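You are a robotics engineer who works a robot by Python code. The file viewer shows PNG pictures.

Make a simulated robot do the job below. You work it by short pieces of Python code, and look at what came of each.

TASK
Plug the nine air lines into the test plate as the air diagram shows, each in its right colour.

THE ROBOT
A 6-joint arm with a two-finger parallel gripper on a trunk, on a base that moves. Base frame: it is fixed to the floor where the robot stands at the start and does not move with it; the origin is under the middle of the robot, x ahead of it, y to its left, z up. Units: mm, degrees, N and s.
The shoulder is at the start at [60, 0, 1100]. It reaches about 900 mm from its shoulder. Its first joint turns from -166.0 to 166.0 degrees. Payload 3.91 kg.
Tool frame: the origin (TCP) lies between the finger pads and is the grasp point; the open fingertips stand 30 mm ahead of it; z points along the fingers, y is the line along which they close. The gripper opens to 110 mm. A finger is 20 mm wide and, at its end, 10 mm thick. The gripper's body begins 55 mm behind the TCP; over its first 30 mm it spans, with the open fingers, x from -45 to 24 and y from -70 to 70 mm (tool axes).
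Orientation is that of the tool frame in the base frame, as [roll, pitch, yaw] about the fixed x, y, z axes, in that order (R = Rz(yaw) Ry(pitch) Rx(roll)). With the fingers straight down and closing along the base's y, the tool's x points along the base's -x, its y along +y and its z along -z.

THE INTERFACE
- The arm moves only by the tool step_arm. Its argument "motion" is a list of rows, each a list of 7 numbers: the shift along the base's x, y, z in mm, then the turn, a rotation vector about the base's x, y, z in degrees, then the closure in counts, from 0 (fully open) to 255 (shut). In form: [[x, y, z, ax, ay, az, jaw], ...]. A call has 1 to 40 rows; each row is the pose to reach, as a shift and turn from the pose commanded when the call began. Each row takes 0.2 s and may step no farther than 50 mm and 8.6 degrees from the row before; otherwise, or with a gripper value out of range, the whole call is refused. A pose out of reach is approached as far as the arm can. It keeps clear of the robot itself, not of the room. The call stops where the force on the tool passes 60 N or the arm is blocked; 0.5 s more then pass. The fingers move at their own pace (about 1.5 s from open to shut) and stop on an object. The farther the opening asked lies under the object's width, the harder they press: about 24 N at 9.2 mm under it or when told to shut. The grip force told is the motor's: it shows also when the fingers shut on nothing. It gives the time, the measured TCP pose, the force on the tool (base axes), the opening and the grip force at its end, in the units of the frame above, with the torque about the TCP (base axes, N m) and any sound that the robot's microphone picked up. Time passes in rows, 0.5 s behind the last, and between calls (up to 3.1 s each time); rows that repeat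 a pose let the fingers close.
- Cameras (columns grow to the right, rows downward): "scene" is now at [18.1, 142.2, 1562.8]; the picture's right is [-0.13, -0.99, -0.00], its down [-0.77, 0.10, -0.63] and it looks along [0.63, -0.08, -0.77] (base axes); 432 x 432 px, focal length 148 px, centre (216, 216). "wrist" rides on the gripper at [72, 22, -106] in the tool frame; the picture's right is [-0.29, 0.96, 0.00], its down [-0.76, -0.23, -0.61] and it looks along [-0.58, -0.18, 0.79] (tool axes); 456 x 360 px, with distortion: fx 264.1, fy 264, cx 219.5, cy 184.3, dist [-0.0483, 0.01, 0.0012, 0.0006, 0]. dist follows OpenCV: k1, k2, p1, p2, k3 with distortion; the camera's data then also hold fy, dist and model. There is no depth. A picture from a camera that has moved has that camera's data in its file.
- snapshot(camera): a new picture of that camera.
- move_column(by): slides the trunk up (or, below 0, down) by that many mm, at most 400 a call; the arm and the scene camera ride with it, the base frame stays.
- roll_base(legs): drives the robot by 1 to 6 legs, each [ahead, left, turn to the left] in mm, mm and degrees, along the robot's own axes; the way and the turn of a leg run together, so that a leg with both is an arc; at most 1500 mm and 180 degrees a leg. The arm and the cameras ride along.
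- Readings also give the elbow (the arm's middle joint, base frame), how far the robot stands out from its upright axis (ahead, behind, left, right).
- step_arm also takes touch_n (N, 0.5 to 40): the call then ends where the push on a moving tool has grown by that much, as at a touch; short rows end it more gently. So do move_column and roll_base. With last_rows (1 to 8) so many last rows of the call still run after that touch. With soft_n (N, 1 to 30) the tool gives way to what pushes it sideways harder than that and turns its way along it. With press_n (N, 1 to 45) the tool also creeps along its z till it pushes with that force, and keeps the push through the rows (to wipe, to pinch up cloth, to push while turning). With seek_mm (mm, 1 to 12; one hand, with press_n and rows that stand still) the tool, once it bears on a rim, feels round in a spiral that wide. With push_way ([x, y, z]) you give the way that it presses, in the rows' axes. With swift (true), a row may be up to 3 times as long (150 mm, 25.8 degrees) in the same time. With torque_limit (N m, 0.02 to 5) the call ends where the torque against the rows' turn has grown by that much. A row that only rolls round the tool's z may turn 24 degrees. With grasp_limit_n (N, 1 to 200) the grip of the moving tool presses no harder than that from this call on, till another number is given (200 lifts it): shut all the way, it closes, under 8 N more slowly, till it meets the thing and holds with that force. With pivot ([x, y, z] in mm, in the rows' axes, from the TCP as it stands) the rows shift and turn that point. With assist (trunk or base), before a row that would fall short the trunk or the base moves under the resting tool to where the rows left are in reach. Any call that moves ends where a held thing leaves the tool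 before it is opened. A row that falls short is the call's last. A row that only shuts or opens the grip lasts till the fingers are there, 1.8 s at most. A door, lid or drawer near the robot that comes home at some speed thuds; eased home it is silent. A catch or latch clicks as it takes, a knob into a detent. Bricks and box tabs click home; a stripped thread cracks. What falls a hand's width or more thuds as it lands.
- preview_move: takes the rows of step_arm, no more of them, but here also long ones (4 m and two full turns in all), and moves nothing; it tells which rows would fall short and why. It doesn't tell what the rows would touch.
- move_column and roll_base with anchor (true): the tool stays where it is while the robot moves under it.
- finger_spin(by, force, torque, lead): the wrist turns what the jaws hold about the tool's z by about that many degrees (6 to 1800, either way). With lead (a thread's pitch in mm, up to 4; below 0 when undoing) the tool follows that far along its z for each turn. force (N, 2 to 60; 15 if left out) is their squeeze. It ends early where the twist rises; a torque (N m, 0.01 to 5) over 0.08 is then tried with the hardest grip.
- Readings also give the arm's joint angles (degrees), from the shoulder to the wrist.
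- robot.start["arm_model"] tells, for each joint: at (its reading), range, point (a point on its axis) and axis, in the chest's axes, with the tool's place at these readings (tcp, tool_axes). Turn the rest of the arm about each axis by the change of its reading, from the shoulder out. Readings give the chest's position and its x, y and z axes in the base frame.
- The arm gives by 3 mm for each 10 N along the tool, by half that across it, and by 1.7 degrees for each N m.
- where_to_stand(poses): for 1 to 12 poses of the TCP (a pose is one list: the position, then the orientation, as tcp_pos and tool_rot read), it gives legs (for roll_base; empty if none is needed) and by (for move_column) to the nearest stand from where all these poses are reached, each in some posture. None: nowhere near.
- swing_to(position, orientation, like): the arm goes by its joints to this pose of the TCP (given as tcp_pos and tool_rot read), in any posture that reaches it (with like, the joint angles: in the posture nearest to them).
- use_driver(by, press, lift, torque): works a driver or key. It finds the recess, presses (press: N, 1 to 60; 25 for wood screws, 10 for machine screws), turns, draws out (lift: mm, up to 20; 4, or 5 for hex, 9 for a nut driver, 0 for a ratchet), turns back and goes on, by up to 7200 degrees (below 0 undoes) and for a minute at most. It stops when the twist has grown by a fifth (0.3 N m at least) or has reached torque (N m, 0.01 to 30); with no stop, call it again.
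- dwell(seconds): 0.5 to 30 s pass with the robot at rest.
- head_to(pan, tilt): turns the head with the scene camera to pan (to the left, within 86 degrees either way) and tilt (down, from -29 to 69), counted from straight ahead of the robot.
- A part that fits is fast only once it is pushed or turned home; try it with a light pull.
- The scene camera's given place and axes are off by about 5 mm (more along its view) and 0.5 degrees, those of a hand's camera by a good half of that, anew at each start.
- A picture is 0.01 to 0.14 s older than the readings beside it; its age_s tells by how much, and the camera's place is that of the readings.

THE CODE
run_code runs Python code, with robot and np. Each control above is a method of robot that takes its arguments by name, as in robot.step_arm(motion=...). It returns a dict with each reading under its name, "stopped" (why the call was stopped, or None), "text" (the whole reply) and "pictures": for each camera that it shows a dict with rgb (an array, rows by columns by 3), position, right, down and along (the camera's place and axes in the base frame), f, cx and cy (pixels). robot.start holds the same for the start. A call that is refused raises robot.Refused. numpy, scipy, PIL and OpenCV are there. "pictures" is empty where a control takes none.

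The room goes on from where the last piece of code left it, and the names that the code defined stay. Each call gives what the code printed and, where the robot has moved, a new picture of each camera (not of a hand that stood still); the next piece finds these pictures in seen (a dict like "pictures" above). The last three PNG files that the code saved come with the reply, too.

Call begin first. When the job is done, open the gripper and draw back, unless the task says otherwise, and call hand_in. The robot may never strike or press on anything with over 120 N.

Request:
begin()

```text
The code runs in /workdir/runs/start0.
time: 0.0
tcp_pos: [287.6, -338.5, 1179.8]
tool_rot: [180.0, 0.0, -180.0]
contact_force: [0.8, -0.2, 1.1]
ft_torque: [-0.04, -0.02, 0.02]
opening: 109.6
grasp_force: 0.1
joint angles: [55.9, 16.9, 0.0, 80.5, 0.0, 82.6, -55.9]
elbow: [102.0, -63.5, 1457.3]
trunk travel left (down, up): [-540.0, 50.0]
robot x, y, heading: [4.2, -3.8, 0.1]
stands out: [341.0, 296.0, 296.0, 407.0]
chest position: [0.8, 0.7, 1100.1]
chest axes: [[1.0, 0.0, -0.0002], [0.0, 1.0, 0.0002], [0.0002, -0.0002, 1.0]]
head pan, tilt: [-7.5, 50.7]
at 0 s; pictures: scene, wrist
```

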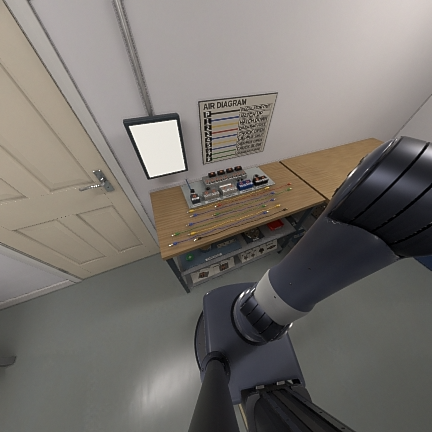

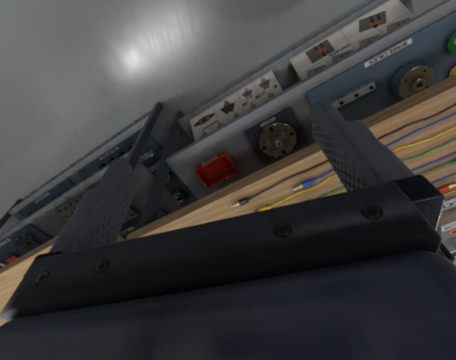

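```python
from PIL import Image
import cv2, json
s=robot.start
for k,v in s.items():
    if k not in('pictures','text'): print(k,v)
for k,v in s['pictures'].items():
    print(k,{a:b for a,b in v.items() if a!='rgb'})
im=s['pictures']['scene']['rgb']
Image.fromarray(im[80:280,130:330]).resize((1000,1000),Image.BICUBIC).save('a.png')
```

```text
stopped None
time 0.0
tcp_pos [287.6, -338.5, 1179.8]
tool_rot [180.0, 0.0, -180.0]
contact_force [0.8, -0.2, 1.1]
ft_torque [-0.04, -0.02, 0.02]
opening 109.6
grasp_force 0.1
joint angles [55.9, 16.9, 0.0, 80.5, 0.0, 82.6, -55.9]
elbow [102.0, -63.5, 1457.3]
trunk travel left (down, up) [-540.0, 50.0]
robot x, y, heading [4.2, -3.8, 0.1]
stands out [341.0, 296.0, 296.0, 407.0]
chest position [0.8, 0.7, 1100.1]
chest axes [[1.0, 0.0, -0.0002], [0.0, 1.0, 0.0002], [0.0002, -0.0002, 1.0]]
head pan, tilt [-7.5, 50.7]
arm_model {'at': [55.94, 16.9, 0.0, 80.46, 0.0, 82.64, -55.94], 'range': [[-164.0, 164.0], [-84.0, 118.0], [0.0, 0.0], [2.0, 152.0], [-164.0, 164.0], [-115.0, 115.0], [-172.0, 172.0]], 'point': [[59.9, 0.2, -165.5], [59.8, 0.2, 0.2], [77.6, -26.0, 104.7], [102.9, -63.6, 357.2], [160.5, -148.7, 313.7], [287.4, -336.5, 284.5], [287.4, -336.5, 214.5]], 'axis': [[0.0002, -0.0002, -1.0], [0.8284, 0.5601, 0.0], [0.0, 0.0, 0.0], [0.8284, 0.5601, 0.0], [0.5555, -0.8216, -0.1278], [0.8284, 0.5601, -0.0001], [0.0001, -0.0002, -1.0]], 'slides': [False, False, False, False, False, False, False], 'tcp': [287.5, -336.5, 79.5], 'tool_axes': [[-1.0, 0.0, -0.0001], [0.0, 1.0, -0.0002], [0.0001, -0.0002, -1.0]]}
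scene {'position': array([  18.1,  142.2, 1562.8]), 'right': array([-1.307e-01, -9.914e-01, -2.000e-04]), 'down': array([-0.7672,  0.1013, -0.6334]), 'along': array([ 0.628 , -0.0827, -0.7738]), 'f': 148.1, 'cx': 216.0, 'cy': 216.0, 'age_s': 0.033}
wrist {'position': array([ 216. , -315.4, 1285.8]), 'right': array([2.892e-01, 9.573e-01, 8.000e-04]), 'down': array([ 0.7602, -0.2301,  0.6076]), 'along': array([ 0.5818, -0.1752, -0.7942]), 'f': 264.1, 'cx': 219.5, 'cy': 184.3, 'fy': 264.0, 'dist': array([-0.0483,  0.01  ,  0.0012,  0.0006,  0.    ]), 'model': 'radial', 'age_s': 0.04}
at 0 s; pictures: a.png
```

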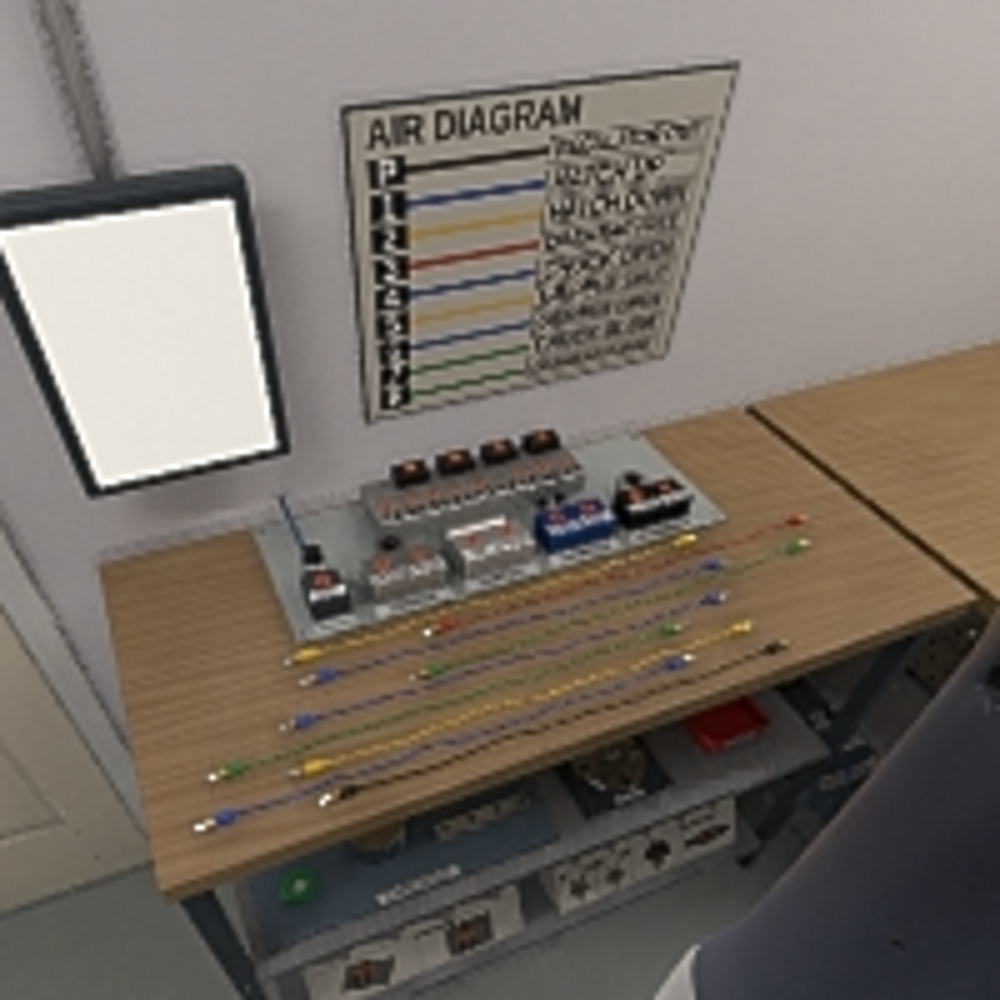

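```python
from scipy.spatial.transform import Rotation as Rot
import pickle, time
np.set_printoptions(precision=2,suppress=True,linewidth=160)
S={'last':robot.start}
def RM(rpy): return Rot.from_euler('xyz',rpy,degrees=True).as_matrix()
def RPY(R): return Rot.from_matrix(R).as_euler('xyz',degrees=True)
def ray(p,u,v):
    if 'dist' in p:
        K=np.array([[p['f'],0,p['cx']],[0,p['fy'],p['cy']],[0,0,1.]])
        x,y=cv2.undistortPoints(np.array([[[u,v]]],float),K,np.array(p['dist']))[0,0]
    else: x,y=(u-p['cx'])/p['f'],(v-p['cy'])/p['f']
    d=p['along']+x*p['right']+y*p['down']
    return np.array(p['position'],float),d/np.linalg.norm(d)
def onz(p,u,v,z):
    o,d=ray(p,u,v); return o+d*(z-o[2])/d[2]
def proj(p,X):
    X=np.atleast_2d(X)-p['position']
    c=np.c_[X@p['right'],X@p['down'],X@p['along']]
    if 'dist' in p:
        K=np.array([[p['f'],0,p['cx']],[0,p['fy'],p['cy']],[0,0,1.]])
        return cv2.projectPoints(c,np.zeros(3),np.zeros(3),K,np.array(p['dist']))[0][:,0]
    return np.c_[p['cx']+p['f']*c[:,0]/c[:,2],p['cy']+p['f']*c[:,1]/c[:,2]]
def tri(obs):
    A=np.zeros((3,3));b=np.zeros(3)
    for p,u,v in obs:
        o,d=ray(p,u,v);M=np.eye(3)-np.outer(d,d);A+=M;b+=M@o
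    X=np.linalg.solve(A,b)
    return X,[np.round(proj(p,X)[0]-[u,v],1) for p,u,v in obs]
sc0=robot.start['pictures']['scene']; w0=robot.start['pictures']['wrist']
def a2s(u,v): return 130+u/5-.5,80+v/5-.5
print(tri([(sc0,*a2s(775,648)),(w0,242,202)]))
print(tri([(sc0,*a2s(742,628)),(w0,265,209)]))
print(tri([(sc0,*a2s(678,662)),(w0,309,184)]))
```

```text
(array([ 592.9 , -377.93,  853.73]), [array([ 0., -0.]), array([-0., -0.])])
(array([ 610.32, -333.28,  875.52]), [array([-0. ,  0.3]), array([0.1, 1.1])])
(array([ 571.58, -236.46,  870.84]), [array([0. , 0.1]), array([0.1, 0.3])])
at 0 s; pictures: none, as the robot has not moved
```

```python
for n,(u,v) in dict(tFL=(163,890),tBL=(100,565),tBR=(750,408),tFR=(980,600),pFL=(300,640),pFR=(725,522),pBL=(255,532),pBR=(640,437),h1=(200,826),h2=(800,520),h3=(780,648),h4=(290,660)).items():
    print(n,onz(sc0,*a2s(u,v),860))
print(robot.start['text'])
```

```text
tFL [358.4  368.66 860.  ]
tBL [862.06 503.81 860.  ]
tBR [1134.52 -568.74  860.  ]
tFR [ 634.43 -684.11  860.  ]
pFL [680.88 226.91 860.  ]
pFR [ 838.   -405.68  860.  ]
pBL [906.39 288.59 860.  ]
pBR [1072.22 -349.    860.  ]
h1 [426.04 336.78 860.  ]
h2 [ 827.82 -518.59  860.  ]
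h3 [ 586.86 -379.59  860.  ]
h4 [648.2  240.01 860.  ]
time: 0.0
tcp_pos: [287.6, -338.5, 1179.8]
tool_rot: [180.0, 0.0, -180.0]
contact_force: [0.8, -0.2, 1.1]
ft_torque: [-0.04, -0.02, 0.02]
opening: 109.6
grasp_force: 0.1
joint angles: [55.9, 16.9, 0.0, 80.5, 0.0, 82.6, -55.9]
elbow: [102.0, -63.5, 1457.3]
trunk travel left (down, up): [-540.0, 50.0]
robot x, y, heading: [4.2, -3.8, 0.1]
stands out: [341.0, 296.0, 296.0, 407.0]
chest position: [0.8, 0.7, 1100.1]
chest axes: [[1.0, 0.0, -0.0002], [0.0, 1.0, 0.0002], [0.0002, -0.0002, 1.0]]
head pan, tilt: [-7.5, 50.7]
at 0 s; pictures: none, as the robot has not moved
```

```python
def note(r,show=True):
    S['last']=r
    if show: print('t',r['time'],'stop',r['stopped'],'tcp',r['tcp_pos'],'rot',r['tool_rot'],'F',r['contact_force'],'T',r['ft_torque'],'open',r['opening'],'g',r['grasp_force'])
    return r
r=note(robot.roll_base(legs=[[0,0,14.4],[40,-250,0]]))
print(r['text'])
r=note(robot.head_to(pan=0,tilt=35))
p=robot.snapshot(camera='scene')['pictures']['scene']
Image.fromarray(p['rgb'][100:300,116:316]).resize((1000,1000),Image.BICUBIC).save('a.png')
```

```text
t 2.8 stop None tcp [462.2, -490.2, 1179.1] rot [-179.9, 0.0, -165.7] F [0.7, 0.5, -0.5] T [0.0, 0.02, -0.02] open 109.6 g 0.0
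time: 2.8
tcp_pos: [462.2, -490.2, 1179.1]
tool_rot: [-179.9, 0.0, -165.7]
contact_force: [0.7, 0.5, -0.5]
ft_torque: [0.0, 0.02, -0.02]
opening: 109.6
grasp_force: 0.0
joint angles: [55.9, 16.9, 0.0, 80.5, 0.0, 82.7, -55.9]
elbow: [219.4, -269.5, 1457.3]
trunk travel left (down, up): [-540.0, 50.0]
robot x, y, heading: [101.2, -232.8, 14.3]
stands out: [341.0, 296.0, 296.0, 406.0]
chest position: [101.2, -233.8, 1099.1]
chest axes: [[0.969, 0.2473, -0.0001], [-0.2473, 0.969, -0.0003], [0.0, 0.0003, 1.0]]
head pan, tilt: [-7.5, 50.7]
t 3.9 stop None tcp [462.5, -490.6, 1178.7] rot [-179.9, 0.0, -165.7] F [-0.1, 0.1, -0.1] T [0.0, -0.04, -0.02] open 109.6 g 0.1
at 4 s; pictures: scene, wrist, a.png
```

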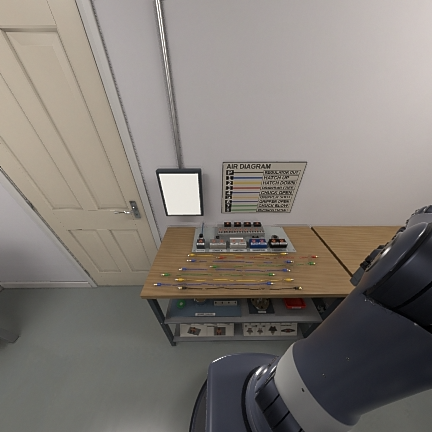

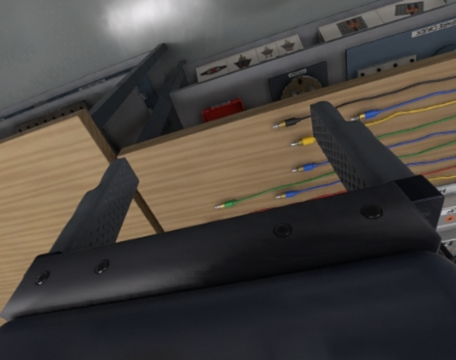

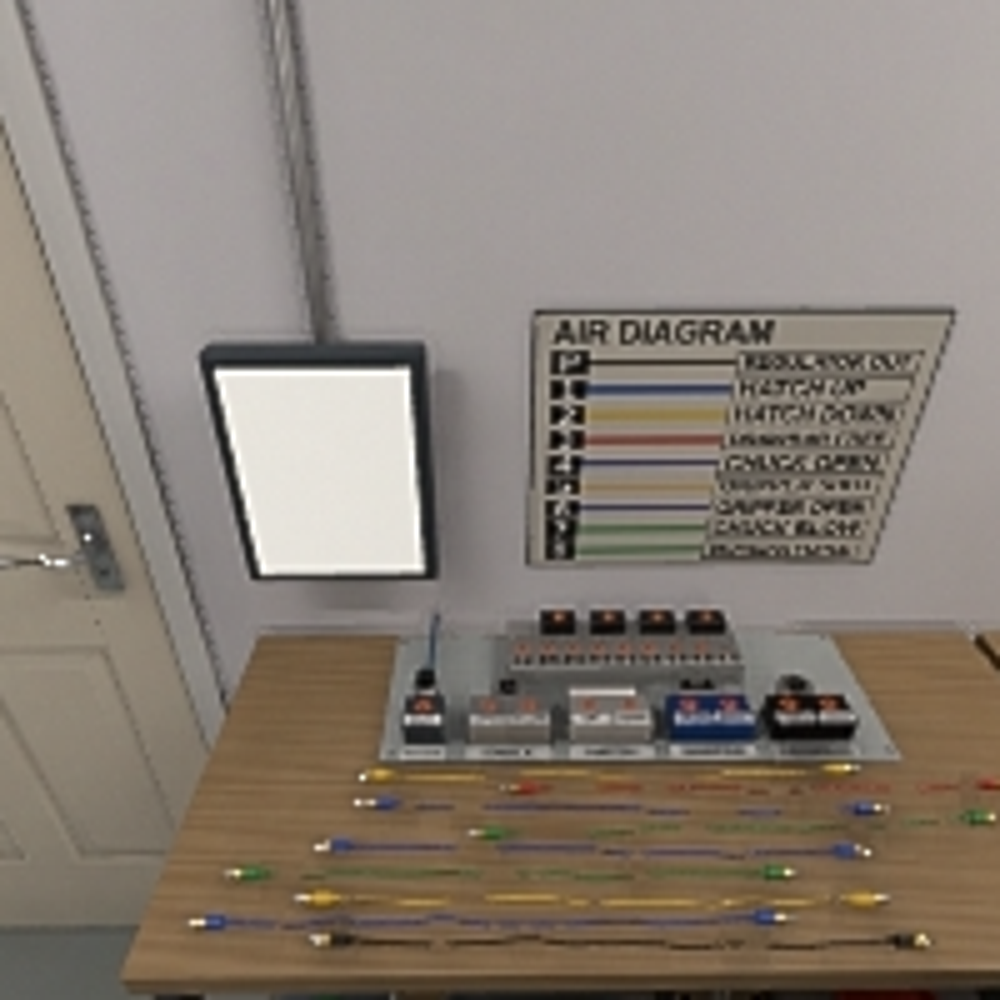

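```python
TH=14.3
RW=Rot.from_euler('z',TH,degrees=True).as_matrix()   # W -> base
def toW(x): return np.asarray(x,float)@RW
def toB(x): return np.asarray(x,float)@RW.T
def picW(p):
    q=dict(p)
    for k in('position','right','down','along'): q[k]=toW(p[k])
    return q
def cur():
    r=S['last']; return toW(r['tcp_pos']),RW.T@RM(r['tool_rot'])
def rot(ax,a): return Rot.from_euler(ax,a,degrees=True).as_matrix()
R0=np.diag([-1.,1,-1])
def ORI(yaw=0,tilt=0,roll=0):
    # tilt>0: fingers point away from camera side (camera looks more level)
    return rot('z',yaw)@rot('y',-tilt)@rot('x',roll)@R0
S['jaw']=0
def note(r,show=True):
    S['last']=r
    if show:
        p,R=cur(); e=Rot.from_matrix(R@R0.T).as_euler('xyz',degrees=True)
        print('t',r['time'],'stop',r['stopped'],'p',p,'ypt',np.array([e[2],-e[1],e[0]]),'F',toW(r['contact_force']),'T',toW(r['ft_torque']),'open',r['opening'],'g',r['grasp_force'])
        for k in r:
            if 'sound' in k or 'heard' in k: print('   ',k,r[k])
    return r
def rows_to(wps,step=40,astep=7,jaw=None):
    p0,Ra=cur(); pp,Rp=p0,Ra; rows=[]
    j=S['jaw'] if jaw is None else jaw
    for p,R in wps:
        p=np.array(pp if p is None else p,float); R=Rp if R is None else R
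        rv=Rot.from_matrix(R@Rp.T).as_rotvec()
        n=int(max(1,np.ceil(np.linalg.norm(p-pp)/step),np.ceil(np.degrees(np.linalg.norm(rv))/astep)))
        for i in range(1,n+1):
            q=pp+(p-pp)*i/n; Q=Rot.from_rotvec(rv*i/n).as_matrix()@Rp
            rows.append([*toB(q-p0),*toB(np.degrees(Rot.from_matrix(Q@Ra.T).as_rotvec())),j])
        pp,Rp=p,R
    return [[float(x) for x in r] for r in rows]
def path(wps,step=40,astep=7,jaw=None,show=True,hold=0,**kw):
    if jaw is not None: S['jaw']=jaw
    rows=rows_to(wps,step,astep); rows+= [rows[-1]]*hold
    assert len(rows)<=40,len(rows)
    r=note(robot.step_arm(motion=rows,**kw),show)
    return r
def goto(p=None,R=None,**kw): return path([(p,R)],**kw)
def prev(wps): print(robot.preview_move(motion=rows_to(wps))['text'])
def wp(): return picW(S['last']['pictures']['wrist'])
def snap(c='wrist'): return picW(robot.snapshot(camera=c)['pictures'][c])
def save(im,name='a.png',k=2,flip=False):
    if isinstance(im,dict): im=im['rgb']
    if flip: im=im[::-1,::-1]
    Image.fromarray(np.ascontiguousarray(im)).resize((int(im.shape[1]*k),int(im.shape[0]*k)),Image.BICUBIC).save(name)
print(cur())
sc1=picW(p)
def a2(u,v): return 116+u/5-.5,100+v/5-.5
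for n,(u,v) in dict(tFL=(122,975),tBL=(260,635),pFL=(380,758),pFR=(902,758),pBL=(400,635),pBR=(830,635)).items(): print(n,onz(sc1,*a2(u,v),860))
sc0W=picW(sc0)
print(tri([(sc0W,*a2s(342,103)),(sc1,*a2(535,310))]),tri([(sc0W,*a2s(665,357)),(sc1,*a2(872,563))]))
print(tri([(sc0W,*a2s(163,890)),(sc1,*a2(122,975))]),tri([(sc0W,*a2s(300,640)),(sc1,*a2(380,758))]))
prev([([560,-300,1200],ORI(0,45))])
```

```text
(array([ 326.99, -589.64, 1178.7 ]), array([[-1., -0.,  0.],
       [-0.,  1., -0.],
       [ 0., -0., -1.]]))
tFL [440.03 271.05 860.  ]
tBL [962.06 277.43 860.  ]
pFL [714.59  57.72 860.  ]
pFR [ 715.36 -607.74  860.  ]
pBL [962.3   60.59 860.  ]
pBR [ 963.03 -605.25  860.  ]
(array([ 982.88, -136.86, 1344.91]), [array([0.1, 0.3]), array([-0. , -0.3])]) (array([1010.03, -660.42,  961.44]), [array([-0. , -0.1]), array([0. , 0.1])])
(array([436.11, 267.76, 865.84]), [array([-0.1, -0.2]), array([-0. ,  0.2])]) (array([698.57,  53.81, 878.18]), [array([0., 0.]), array([ 0., -0.])])
every row is in reach
at 4 s; pictures: scene, wrist
```

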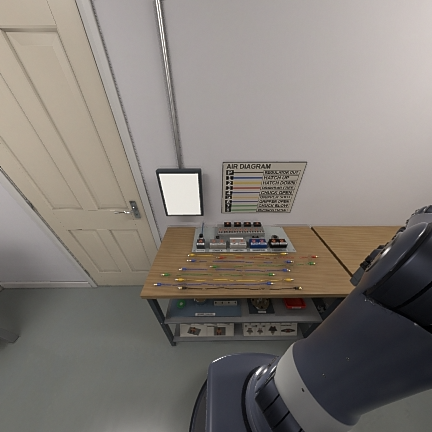

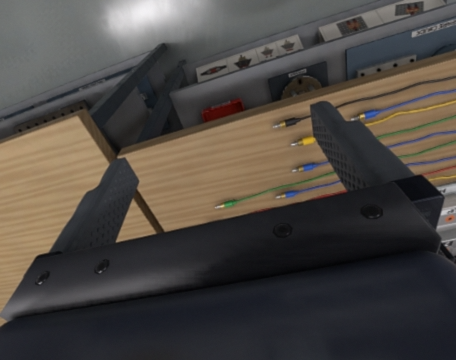

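```python
r=goto([660,-400,1170],ORI(0,62))
pd1=wp(); save(pd1,'a.png',2.5,True)
```

```text
t 6.5 stop None p [ 660.5  -401.07 1170.4 ] ypt [ 0.2 62.1 -0. ] F [ 0.12 -0.75  0.  ] T [ 0.01 -0.01 -0.03] open 109.6 g 0.0
Traceback (most recent call last):
  File "code6", line 3, in <module>
    pd1=wp(); save(pd1,'a.png',2.5,True)
  File "code5", line 46, in wp
    def wp(): return picW(S['last']['pictures']['wrist'])
                          ~~~~~~~~~~~~~~~~~~~~~^^^^^^^^^
KeyError: 'wrist'
at 7 s; pictures: scene, wrist
```

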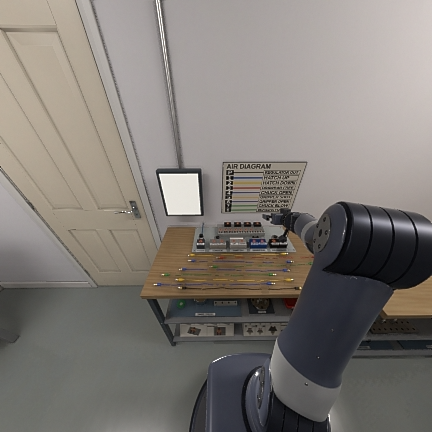

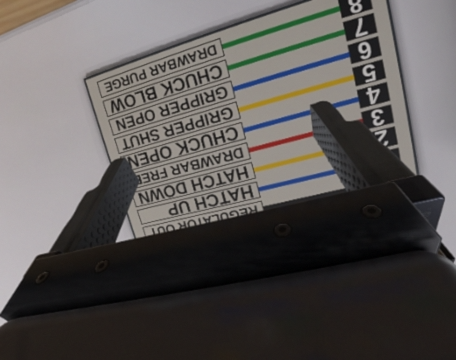

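```python
wp=snap
pd1=snap(); save(pd1,'a.png',2.2,True)
r=goto([660,-370,1290],ORI(0,66))
pd2=snap(); save(pd2,'b.png',2.2,True)
```

```text
t 7.8 stop None p [ 659.8  -368.59 1288.7 ] ypt [ 0.1 65.6 -0.4] F [0.63 0.46 0.3 ] T [-0.02 -0.    0.02] open 109.6 g 0.1
at 8 s; pictures: scene, wrist, a.png, b.png
```

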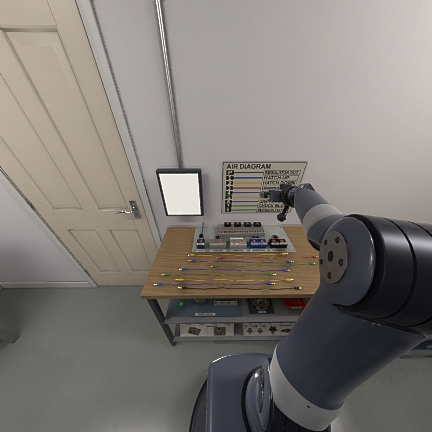

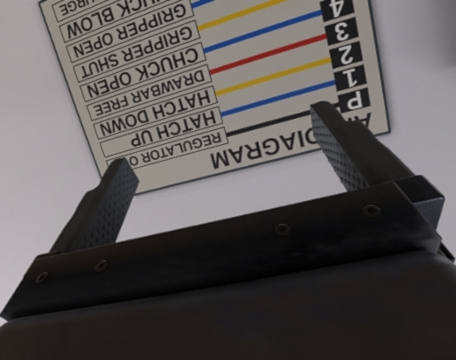

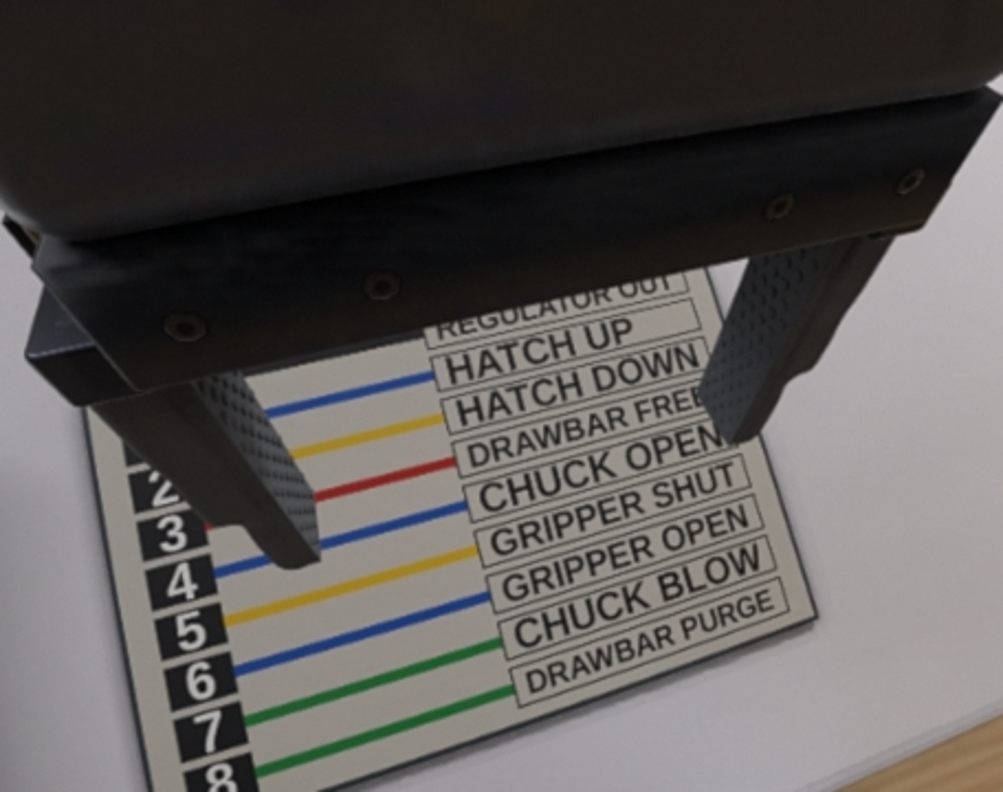

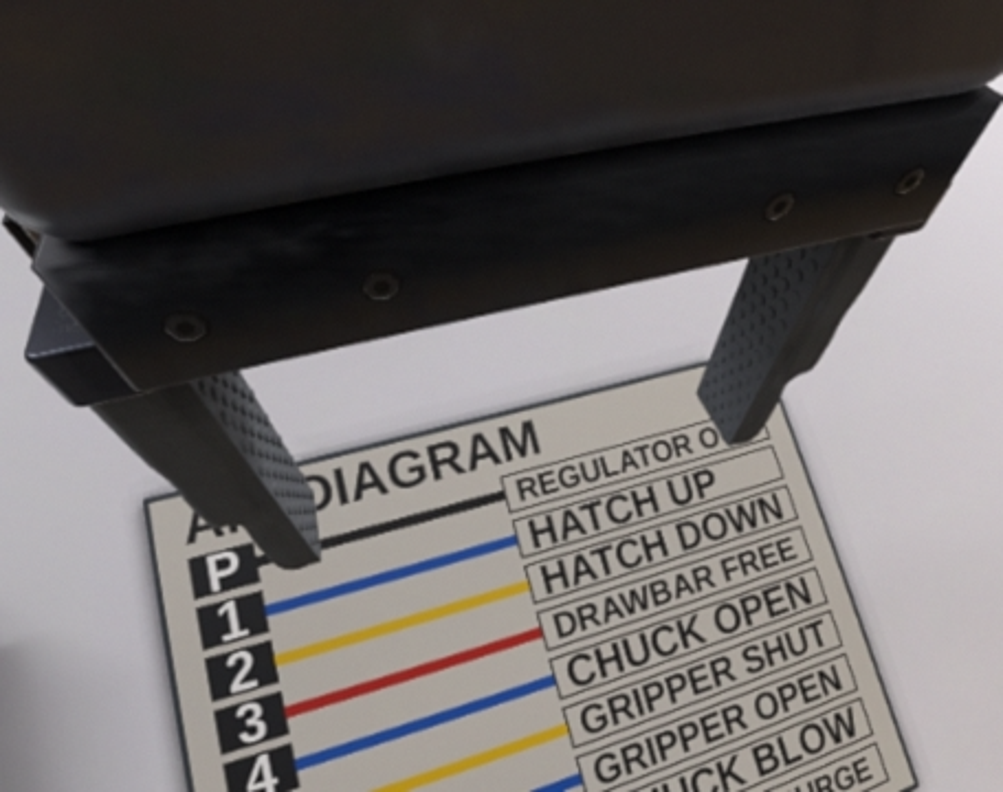

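```python
SV=[]
for i,v in enumerate([-110,-290,-470]):
    r=goto([700,v,1060],ORI(0,10))
    SV.append(snap()); save(SV[-1]['rgb'][:260],'abc'[i]+'.png',2.5,True)
print(r['text'])
```

```text
t 10.6 stop None p [ 701.45 -108.42 1060.6 ] ypt [-0.3 10.2  0.4] F [-0.02  0.32  0.2 ] T [-0.01  0.01  0.01] open 109.6 g 0.1
t 12.1 stop None p [ 699.78 -292.3  1064.5 ] ypt [ 0.  10.2 -0.1] F [-0.16  1.38 -0.6 ] T [-0.03  0.02  0.01] open 109.6 g 0.1
t 13.7 stop None p [ 701.83 -468.47 1057.  ] ypt [ 0.  10.1 -0.2] F [-0.51 -0.39  0.2 ] T [-0.02 -0.05  0.03] open 109.6 g 0.1
time: 13.7
tcp_pos: [795.8, -280.6, 1057.0]
tool_rot: [-179.8, 10.1, -165.7]
contact_force: [-0.4, -0.5, 0.2]
ft_torque: [-0.01, -0.05, 0.03]
opening: 109.6
grasp_force: 0.1
joint angles: [20.9, 53.8, 0.0, 44.8, 3.8, 71.9, -21.8]
elbow: [433.4, -249.8, 1339.6]
joints allow a turn about the tool's z of: [190.0, -150.0]
trunk travel left (down, up): [-540.0, 50.0]
robot x, y, heading: [101.2, -232.8, 14.3]
stands out: [695.0, 296.0, 296.0, 296.0]
chest position: [100.4, -233.9, 1100.1]
chest axes: [[0.9689, 0.2473, -0.0011], [-0.2473, 0.9689, 0.0], [0.0011, 0.0003, 1.0]]
head pan, tilt: [0.1, 35.1]
at 14 s; pictures: scene, wrist, a.png, b.png, c.png
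```

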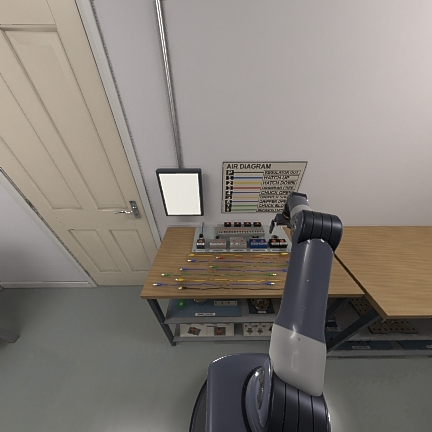

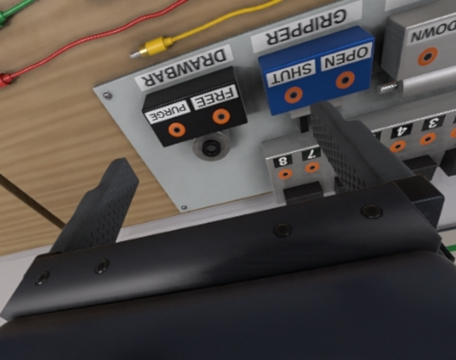

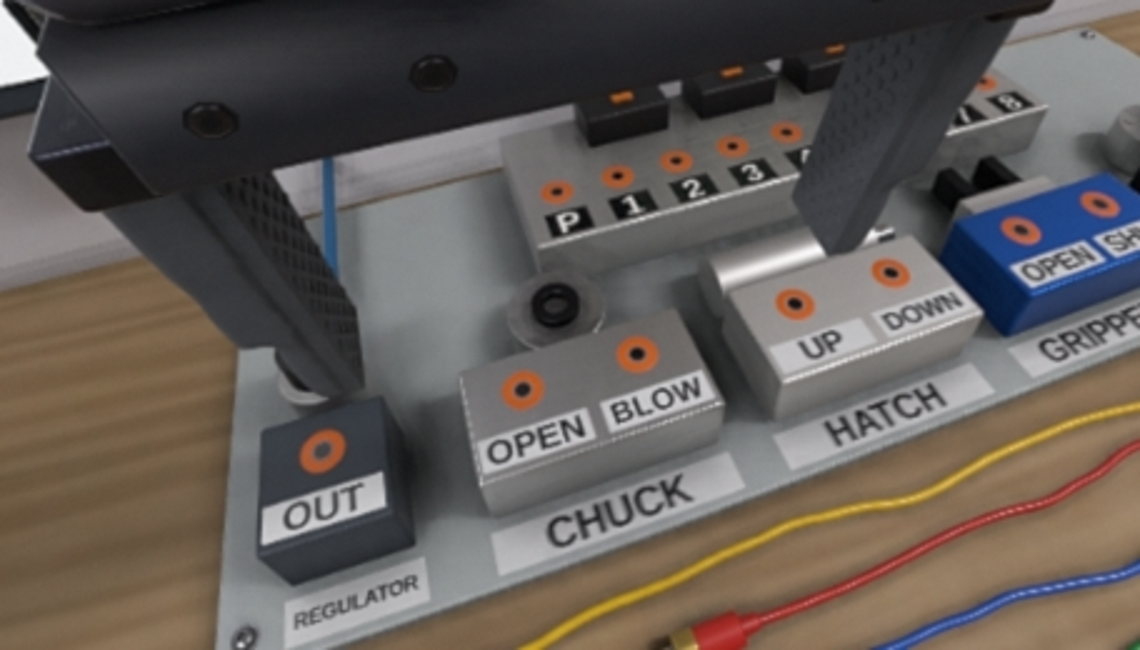

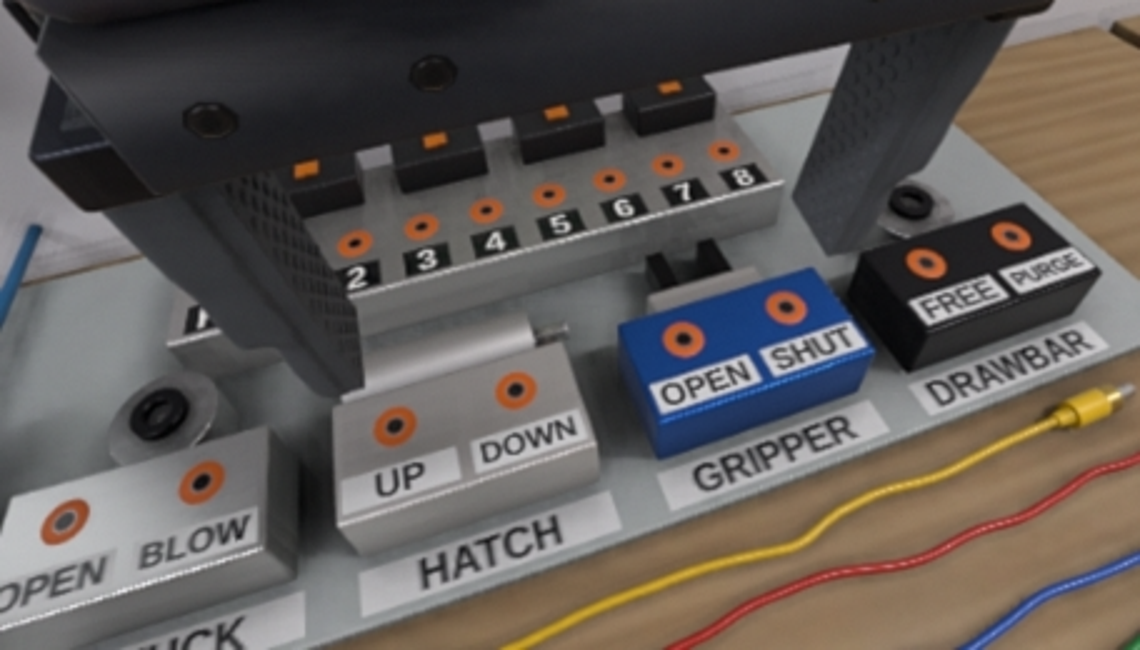

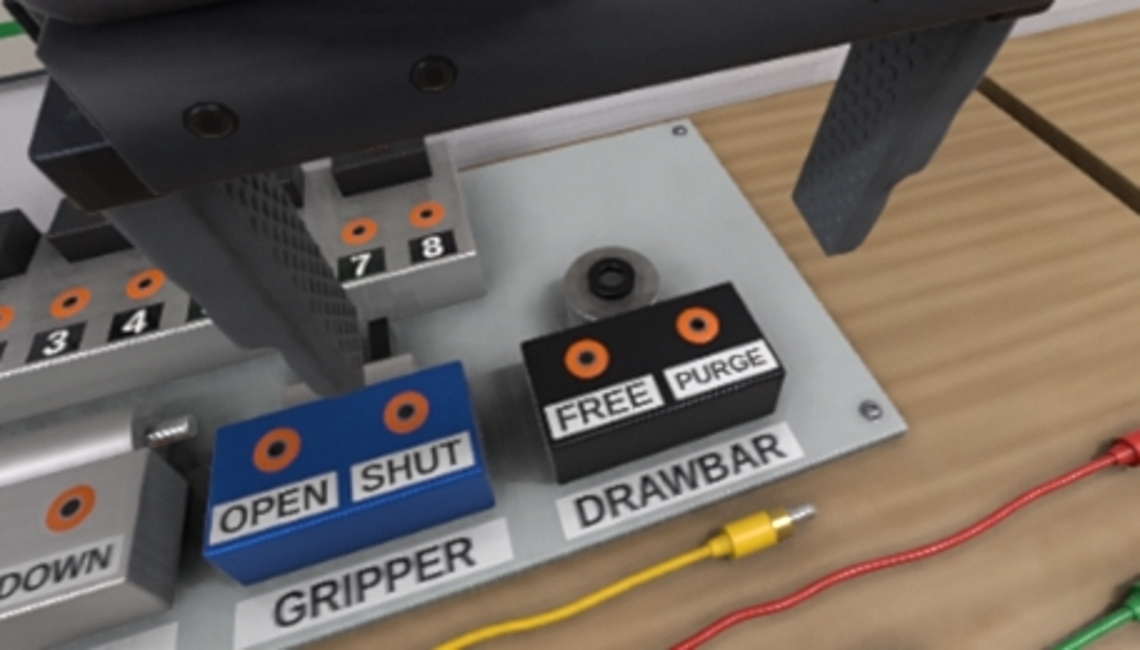

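```python
r=goto([620,-300,1100],ORI(0,10))
r=note(robot.roll_base(legs=[[60,0,0]]))
print(r['robot x, y, heading'],toW([*r['robot x, y, heading'][:2],0]))
def shot():
    r=robot.snapshot(camera='wrist'); p=picW(r['pictures']['wrist'])
    if 'tcp_pos' in r: S['last']=r
    p['tp'],p['tR']=cur(); return p
r=robot.snapshot(camera='wrist'); print(r.keys())
CV=[]
for pos,R in [([760,-60,1040],ORI(0,0)),([760,-200,1040],ORI(0,0)),([760,-330,1040],ORI(0,0)),([760,-470,1040],ORI(0,0))]:
    r=goto(pos,R,hold=2); CV.append(shot())
save(np.vstack([np.hstack([CV[i]['rgb'][:250][::-1,::-1] for i in (0,1)]),np.hstack([CV[i]['rgb'][:250][::-1,::-1] for i in (2,3)])]),'a.png',1.4)
```

```text
t 15.2 stop None p [ 617.77 -301.12 1098.3 ] ypt [0.4 9.7 0.2] F [-0.49 -0.29  0.1 ] T [-0.02  0.04  0.02] open 109.6 g 0.3
t 16.4 stop None p [ 677.84 -301.47 1098.6 ] ypt [0.4 9.7 0.3] F [-0.51 -0.39  0.3 ] T [ 0.    0.   -0.02] open 109.6 g 0.1
[160.3, -219.6, 14.4] [ 101.09 -252.39    0.  ]
dict_keys(['stopped', 'text', 'taken', 'pictures'])
t 18.5 stop None p [ 762.08  -58.03 1038.1 ] ypt [0.  0.1 0.1] F [-0.29  0.9  -0.2 ] T [0.   0.   0.05] open 109.6 g 0.1
t 20.4 stop None p [ 759.2  -198.06 1040.9 ] ypt [0.  0.2 0.2] F [-0.63 -0.05 -0.1 ] T [-0.01  0.    0.01] open 109.6 g 0.0
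t 21.8 stop None p [ 759.36 -331.84 1040.1 ] ypt [ 0.  -0.5 -0.4] F [ 0.29 -0.07 -0.5 ] T [-0.01  0.    0.01] open 109.6 g 0.1
t 23.2 stop None p [ 758.29 -470.89 1039.7 ] ypt [0.2 0.2 0.4] F [-0.15 -0.17  0.3 ] T [-0.01 -0.03  0.02] open 109.6 g 0.1
at 23 s; pictures: scene, wrist, a.png
```

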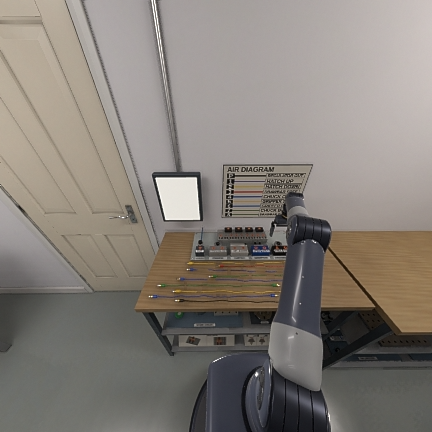

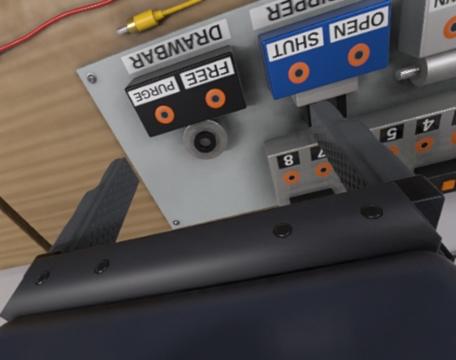

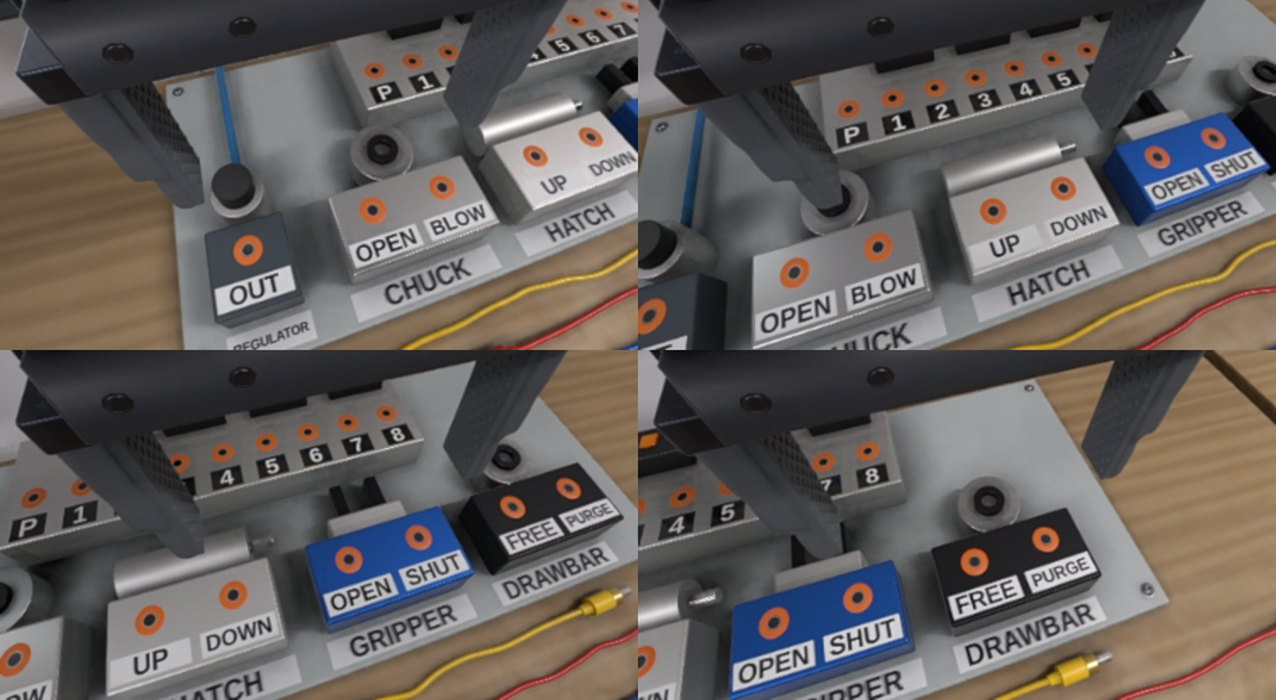

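```python
views=[([760,-380,1010],ORI(50,-5)),([770,-250,1010],ORI(80,0)),([760,-130,1010],ORI(45,10)),([790,-100,1000],ORI(0,25)),([800,-230,990],ORI(0,30)),([790,-350,990],ORI(0,30)),([730,-450,1000],ORI(-20,20)),([760,-350,1010],ORI(-60,0)),([770,-220,1010],ORI(-85,0)),([760,-60,1010],ORI(-55,5)),([740,-150,1020],ORI(-10,-15)),([740,-330,1020],ORI(10,-15))]
for pos,R in views:
    r=goto(pos,R,hold=2); CV.append(shot())
    if r['stopped']: break
def mosaic(ims,n=3,flip=True):
    ims=[(i['rgb'][:250] if isinstance(i,dict) else i) for i in ims]
    if flip: ims=[i[::-1,::-1] for i in ims]
    while len(ims)%n: ims.append(ims[0]*0)
    return np.vstack([np.hstack(ims[i:i+n]) for i in range(0,len(ims),n)])
save(mosaic(CV[4:]),'a.png',1)
```

```text
t 25.3 stop None p [ 761.82 -382.52 1010.4 ] ypt [50.  -4.9 -0.2] F [ 0.34  0.53 -0.2 ] T [ 0.01 -0.01  0.  ] open 109.6 g 0.1
t 27.0 stop None p [ 769.48 -245.98 1010.5 ] ypt [79.8 -0.1 -0.2] F [-0.8   0.93  0.7 ] T [ 0.02 -0.01 -0.01] open 109.6 g 0.2
t 28.8 stop None p [ 761.35 -132.97 1009.1 ] ypt [45.1  9.7 -0.1] F [0.78 0.21 0.8 ] T [-0.02 -0.03 -0.02] open 109.6 g 0.0
t 31.1 stop None p [ 789.73 -100.17  999.5 ] ypt [-0.1 25.6  0. ] F [-0.39  0.51  0.3 ] T [ 0.04 -0.02 -0.02] open 109.6 g 0.0
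t 33.0 stop None p [ 798.43 -228.39  990.2 ] ypt [ 0.1 29.9  0.3] F [0.51 0.8  0.2 ] T [-0.   -0.01  0.01] open 109.6 g 0.1
t 34.4 stop None p [ 791.85 -351.37  988.4 ] ypt [-0.1 29.7 -0.2] F [ 0.27  0.24 -0.6 ] T [-0.   -0.01 -0.01] open 109.6 g 0.0
t 35.9 stop None p [ 728.74 -450.35 1001.3 ] ypt [-19.6  20.2  -0. ] F [ 0.65 -0.27  0.9 ] T [-0.01  0.01  0.01] open 109.6 g 0.0
t 37.9 stop None p [ 760.35 -349.43 1011.2 ] ypt [-60.3   0.1  -0.1] F [-0.48  0.54 -0.8 ] T [0.01 0.02 0.02] open 109.6 g 0.1
t 39.4 stop None p [ 770.26 -219.04 1009.7 ] ypt [-85.2  -0.1   0.1] F [-0.41  0.    0.  ] T [ 0.01 -0.03 -0.02] open 109.6 g 0.2
t 41.8 stop None p [ 757.02  -60.46 1010.9 ] ypt [-55.   5.  -0.] F [-0.1  -0.39  0.2 ] T [-0.01  0.   -0.02] open 109.6 g 0.0
t 43.8 stop None p [ 743.2 -149.5 1020.8] ypt [ -9.8 -14.9   0.2] F [-0.68  0.59 -0.5 ] T [ 0.02 -0.01  0.02] open 109.6 g 0.1
t 46.2 stop None p [ 738.41 -331.46 1016.5 ] ypt [  9.8 -15.1  -0.3] F [-0.13 -1.31  0.1 ] T [ 0.01 -0.01 -0.01] open 109.6 g 0.0
at 46 s; pictures: scene, wrist, a.png
```

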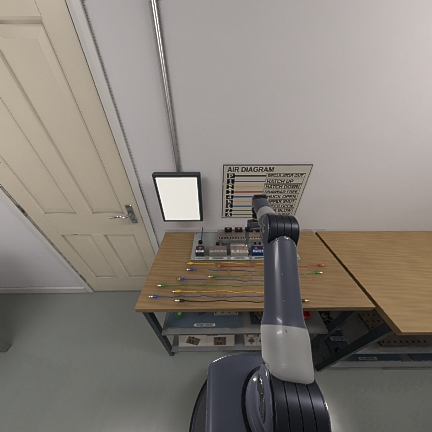

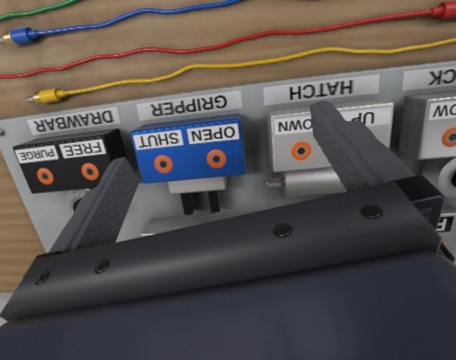

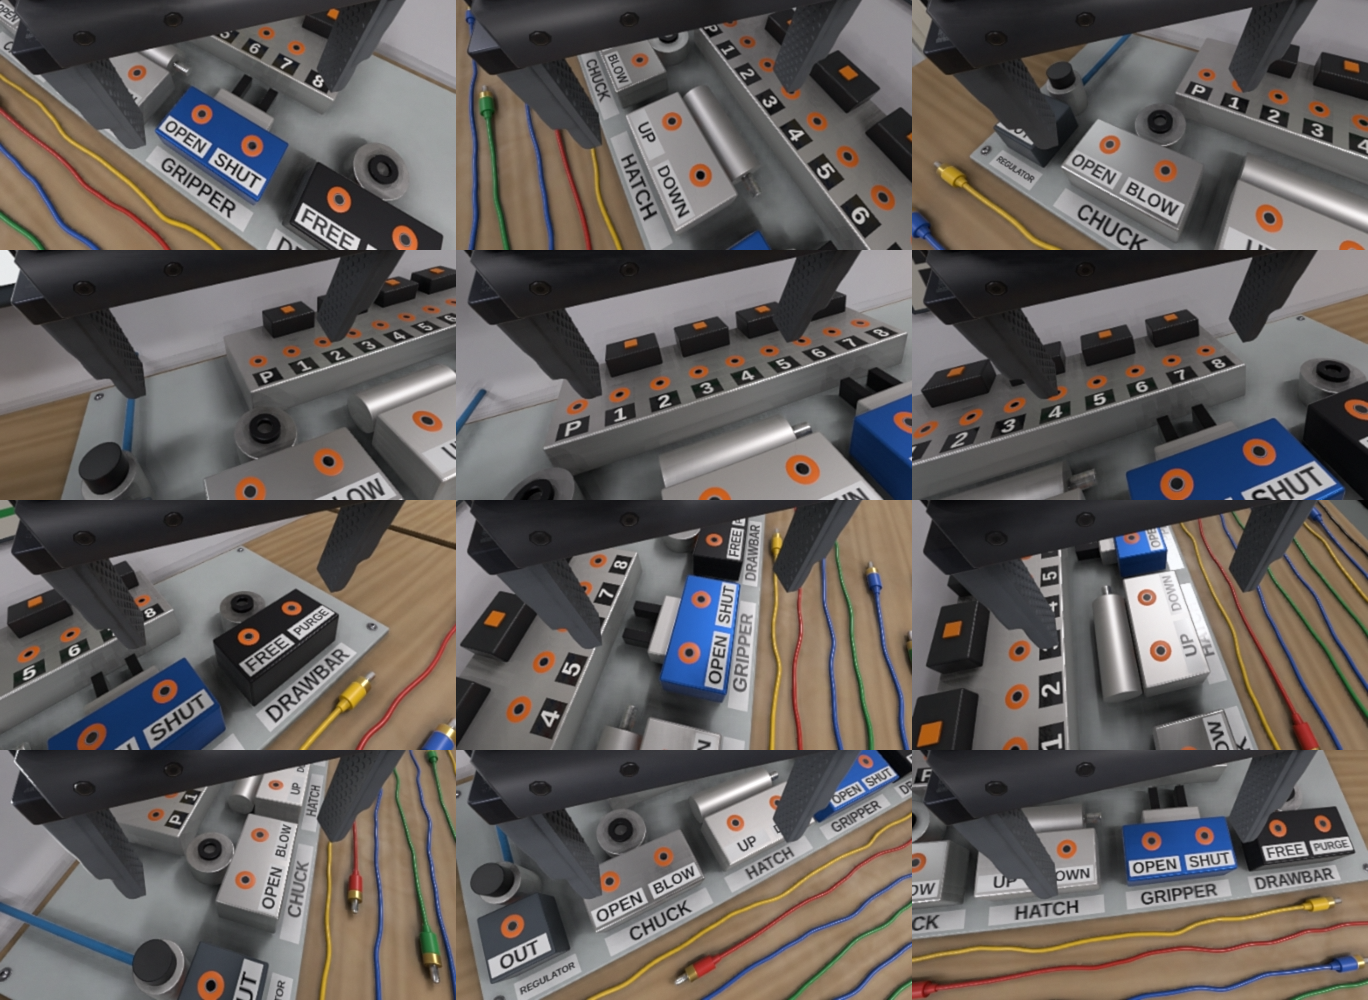

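```python
from scipy import ndimage as ndi
from scipy.optimize import least_squares
def rings(p,k=4):
    im=cv2.resize(p['rgb'],None,fx=k,fy=k,interpolation=cv2.INTER_CUBIC).astype(float)
    R,G,B=im[...,0],im[...,1],im[...,2]
    o=(R-B)/(R+G+B+30); h=(G-B)/(R-B+1e-3)
    m=(o>0.19)&(h>0.1)&(h<0.5)&(R>70)
    lab,n=ndi.label(m); out=[]
    for i,sl in enumerate(ndi.find_objects(lab)):
        mm=lab[sl]==i+1
        if mm.sum()<25*k*k: continue
        f=ndi.binary_fill_holes(mm)
        hole=(f.sum()-mm.sum())/f.sum()
        if hole<0.04 or hole>0.45: continue
        if sl[0].start==0 or sl[1].start==0 or sl[1].stop==m.shape[1]: continue
        c=max(cv2.findContours(f.astype(np.uint8),cv2.RETR_EXTERNAL,cv2.CHAIN_APPROX_NONE)[0],key=len)
        (cx,cy),(a,b),an=cv2.fitEllipse(c)
        if abs(np.pi*a*b/4/cv2.contourArea(c)-1)>0.02: continue
        hy,hx=ndi.center_of_mass(f&~mm)
        if np.hypot(hx-cx,hy-cy)>0.9*k: continue
        out.append(((cx+sl[1].start+.5)/k-.5,(cy+sl[0].start+.5)/k-.5,max(a,b)/k,min(a,b)/k))
    return out
for p in CV: p['rings']=rings(p)
for z in (900,910):
  print(z)
  for p in CV[:8]: print([tuple(onz(p,u,v,z)[:2].round().astype(int).tolist()) for u,v,_,_ in p['rings']])
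for p in CV[:3]:
    print(p['tR'].T@(p['position']-p['tp']),p['tR'].T@p['right'],p['tR'].T@p['along'])
```

```text
900
[(762, -3), (763, -88), (764, -140), (765, -219), (766, -271), (878, -134), (879, -170), (879, -206), (881, -350), (882, -386)]
[(762, -87), (763, -140), (764, -219), (765, -271), (767, -350), (767, -403), (878, -133), (879, -169), (879, -206), (880, -242), (880, -279), (881, -315), (881, -351)]
[(764, -217), (765, -269), (766, -348), (767, -400), (768, -478), (877, -132), (769, -530), (879, -277), (880, -313), (880, -349), (881, -385), (881, -421)]
[(766, -348), (767, -400), (768, -479), (768, -531), (879, -277), (881, -386), (881, -422)]
[(769, -478), (768, -399), (767, -347), (766, -268), (883, -385), (882, -348)]
[(883, -347), (767, -267), (883, -311), (882, -274), (766, -214), (765, -135), (881, -165)]
[(768, -217), (767, -138), (766, -85), (884, -241), (884, -204), (883, -131)]
[(765, -141), (766, -221), (880, -134), (881, -171), (881, -207), (882, -281), (883, -317), (884, -354)]
910
[(759, -5), (760, -86), (761, -136), (762, -211), (763, -261), (870, -130), (871, -164), (871, -199), (873, -337), (874, -372)]
[(759, -91), (760, -141), (761, -217), (762, -267), (763, -343), (764, -394), (870, -135), (871, -170), (871, -205), (872, -240), (872, -274), (873, -309), (874, -344)]
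[(761, -221), (762, -271), (763, -346), (764, -396), (765, -471), (870, -139), (765, -521), (872, -278), (872, -313), (873, -348), (873, -382), (874, -417)]
[(763, -352), (763, -402), (764, -478), (765, -528), (872, -284), (873, -388), (873, -423)]
[(766, -475), (765, -400), (764, -350), (763, -275), (875, -386), (874, -351)]
[(876, -346), (765, -269), (876, -311), (875, -276), (764, -219), (763, -143), (874, -172)]
[(764, -215), (763, -140), (762, -90), (874, -238), (874, -203), (873, -134)]
[(760, -137), (761, -212), (868, -131), (868, -165), (869, -200), (870, -268), (871, -303), (872, -337)]
[  73.69   22.11 -106.79] [-0.29  0.96  0.  ] [-0.58 -0.18  0.79]
[  72.83   21.3  -106.98] [-0.29  0.96  0.  ] [-0.58 -0.18  0.8 ]
[  72.35   21.9  -106.43] [-0.29  0.96 -0.  ] [-0.58 -0.17  0.79]
at 46 s; pictures: none, as the robot has not moved
```

```python
names=['P','1','2','3','4','5','6','7','8','OUT','COPEN','BLOW','UP','DOWN','GOPEN','SHUT','FREE','PURGE']
P0=np.array([[878+.4*i,-133-36*i,902] for i in range(9)]+[[762+.8*i,v,902] for i,v in enumerate([-3,-87,-139,-218,-270,-349,-401,-479,-531])],float)
obs=[]
for j,p in enumerate(CV):
    for u,v,a,b in p['rings']:
        X=onz(p,u,v,902); d=np.linalg.norm(P0-X,axis=1); i=d.argmin()
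        if d[i]<12: obs.append((j,i,u,v,a))
print(len(obs))
def camR(p):
    M=np.c_[p['right'],p['down'],p['along']]; U,_,V=np.linalg.svd(M); return U@V
mt=np.mean([p['tR'].T@(p['position']-p['tp']) for p in CV],0)
mR=Rot.from_matrix([p['tR'].T@camR(p) for p in CV]).mean().as_matrix()
print(mt,np.std([p['tR'].T@(p['position']-p['tp']) for p in CV],0),np.degrees(np.std([Rot.from_matrix(mR.T@p['tR'].T@camR(p)).as_rotvec() for p in CV],0)))
def corr(p,x,mode):
    q=dict(p)
    if mode=='cam': C=camR(p); o=p['position']
    else: C=p['tR']@mR; o=p['tp']+p['tR']@mt
    q['position']=o+C@x[:3]; C=C@Rot.from_rotvec(np.radians(x[3:6])).as_matrix()
    q['right'],q['down'],q['along']=C.T
    return q
def res(x,mode):
    Q=[corr(p,x,mode) for p in CV]; P=x[6:].reshape(-1,3)
    return np.concatenate([proj(Q[j],P[i])[0]-[u,v] for j,i,u,v,a in obs])
SOL={}
for mode in('cam','tool'):
    s=least_squares(res,np.r_[np.zeros(6),P0.ravel()],args=(mode,),loss='soft_l1',f_scale=.5)
    SOL[mode]=s.x; print(mode,np.sqrt(np.mean(s.fun**2)),s.x[:6]); 
print(np.c_[SOL['cam'][6:].reshape(-1,3),SOL['tool'][6:].reshape(-1,3)])
```

```text
115
[  72.37   21.98 -106.72] [0.84 0.72 0.92] [0.12 0.09 0.1 ]
cam 0.5480816392119632 [ 2.55 -1.25 -3.37 -0.47 -0.1   0.18]
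tool 0.6140405674892451 [ 3.84  0.36 -1.66  0.18 -0.45  0.21]
[[ 876.38 -131.28  904.96  876.46 -132.22  903.04]
 [ 877.63 -167.56  904.32  877.4  -167.4   902.61]
 [ 878.27 -203.48  904.27  877.19 -203.71  902.85]
 [ 878.87 -239.61  904.32  877.29 -239.73  903.19]
 [ 878.1  -275.1   905.11  877.42 -275.48  903.55]
 [ 878.22 -311.27  905.19  878.27 -311.74  902.91]
 [ 878.73 -347.33  905.    878.89 -347.61  902.64]
 [ 879.96 -383.74  904.51  878.48 -383.41  903.05]
 [ 881.33 -419.78  903.71  878.24 -419.18  903.46]
 [ 762.16   -0.95  903.71  761.84   -1.47  904.63]
 [ 762.36  -85.1   903.74  762.24  -85.42  904.73]
 [ 762.5  -137.16  904.4   762.82 -137.4   903.39]
 [ 763.49 -215.24  904.47  763.46 -215.46  903.19]
 [ 764.17 -267.43  904.58  763.99 -267.28  903.1 ]
 [ 765.45 -345.58  903.16  764.4  -345.25  903.34]
 [ 765.89 -397.68  904.31  764.87 -397.13  903.77]
 [ 766.56 -475.89  904.18  765.19 -474.94  904.2 ]
 [ 767.09 -527.78  904.59  764.98 -525.46  905.78]]
at 46 s; pictures: none, as the robot has not moved
```

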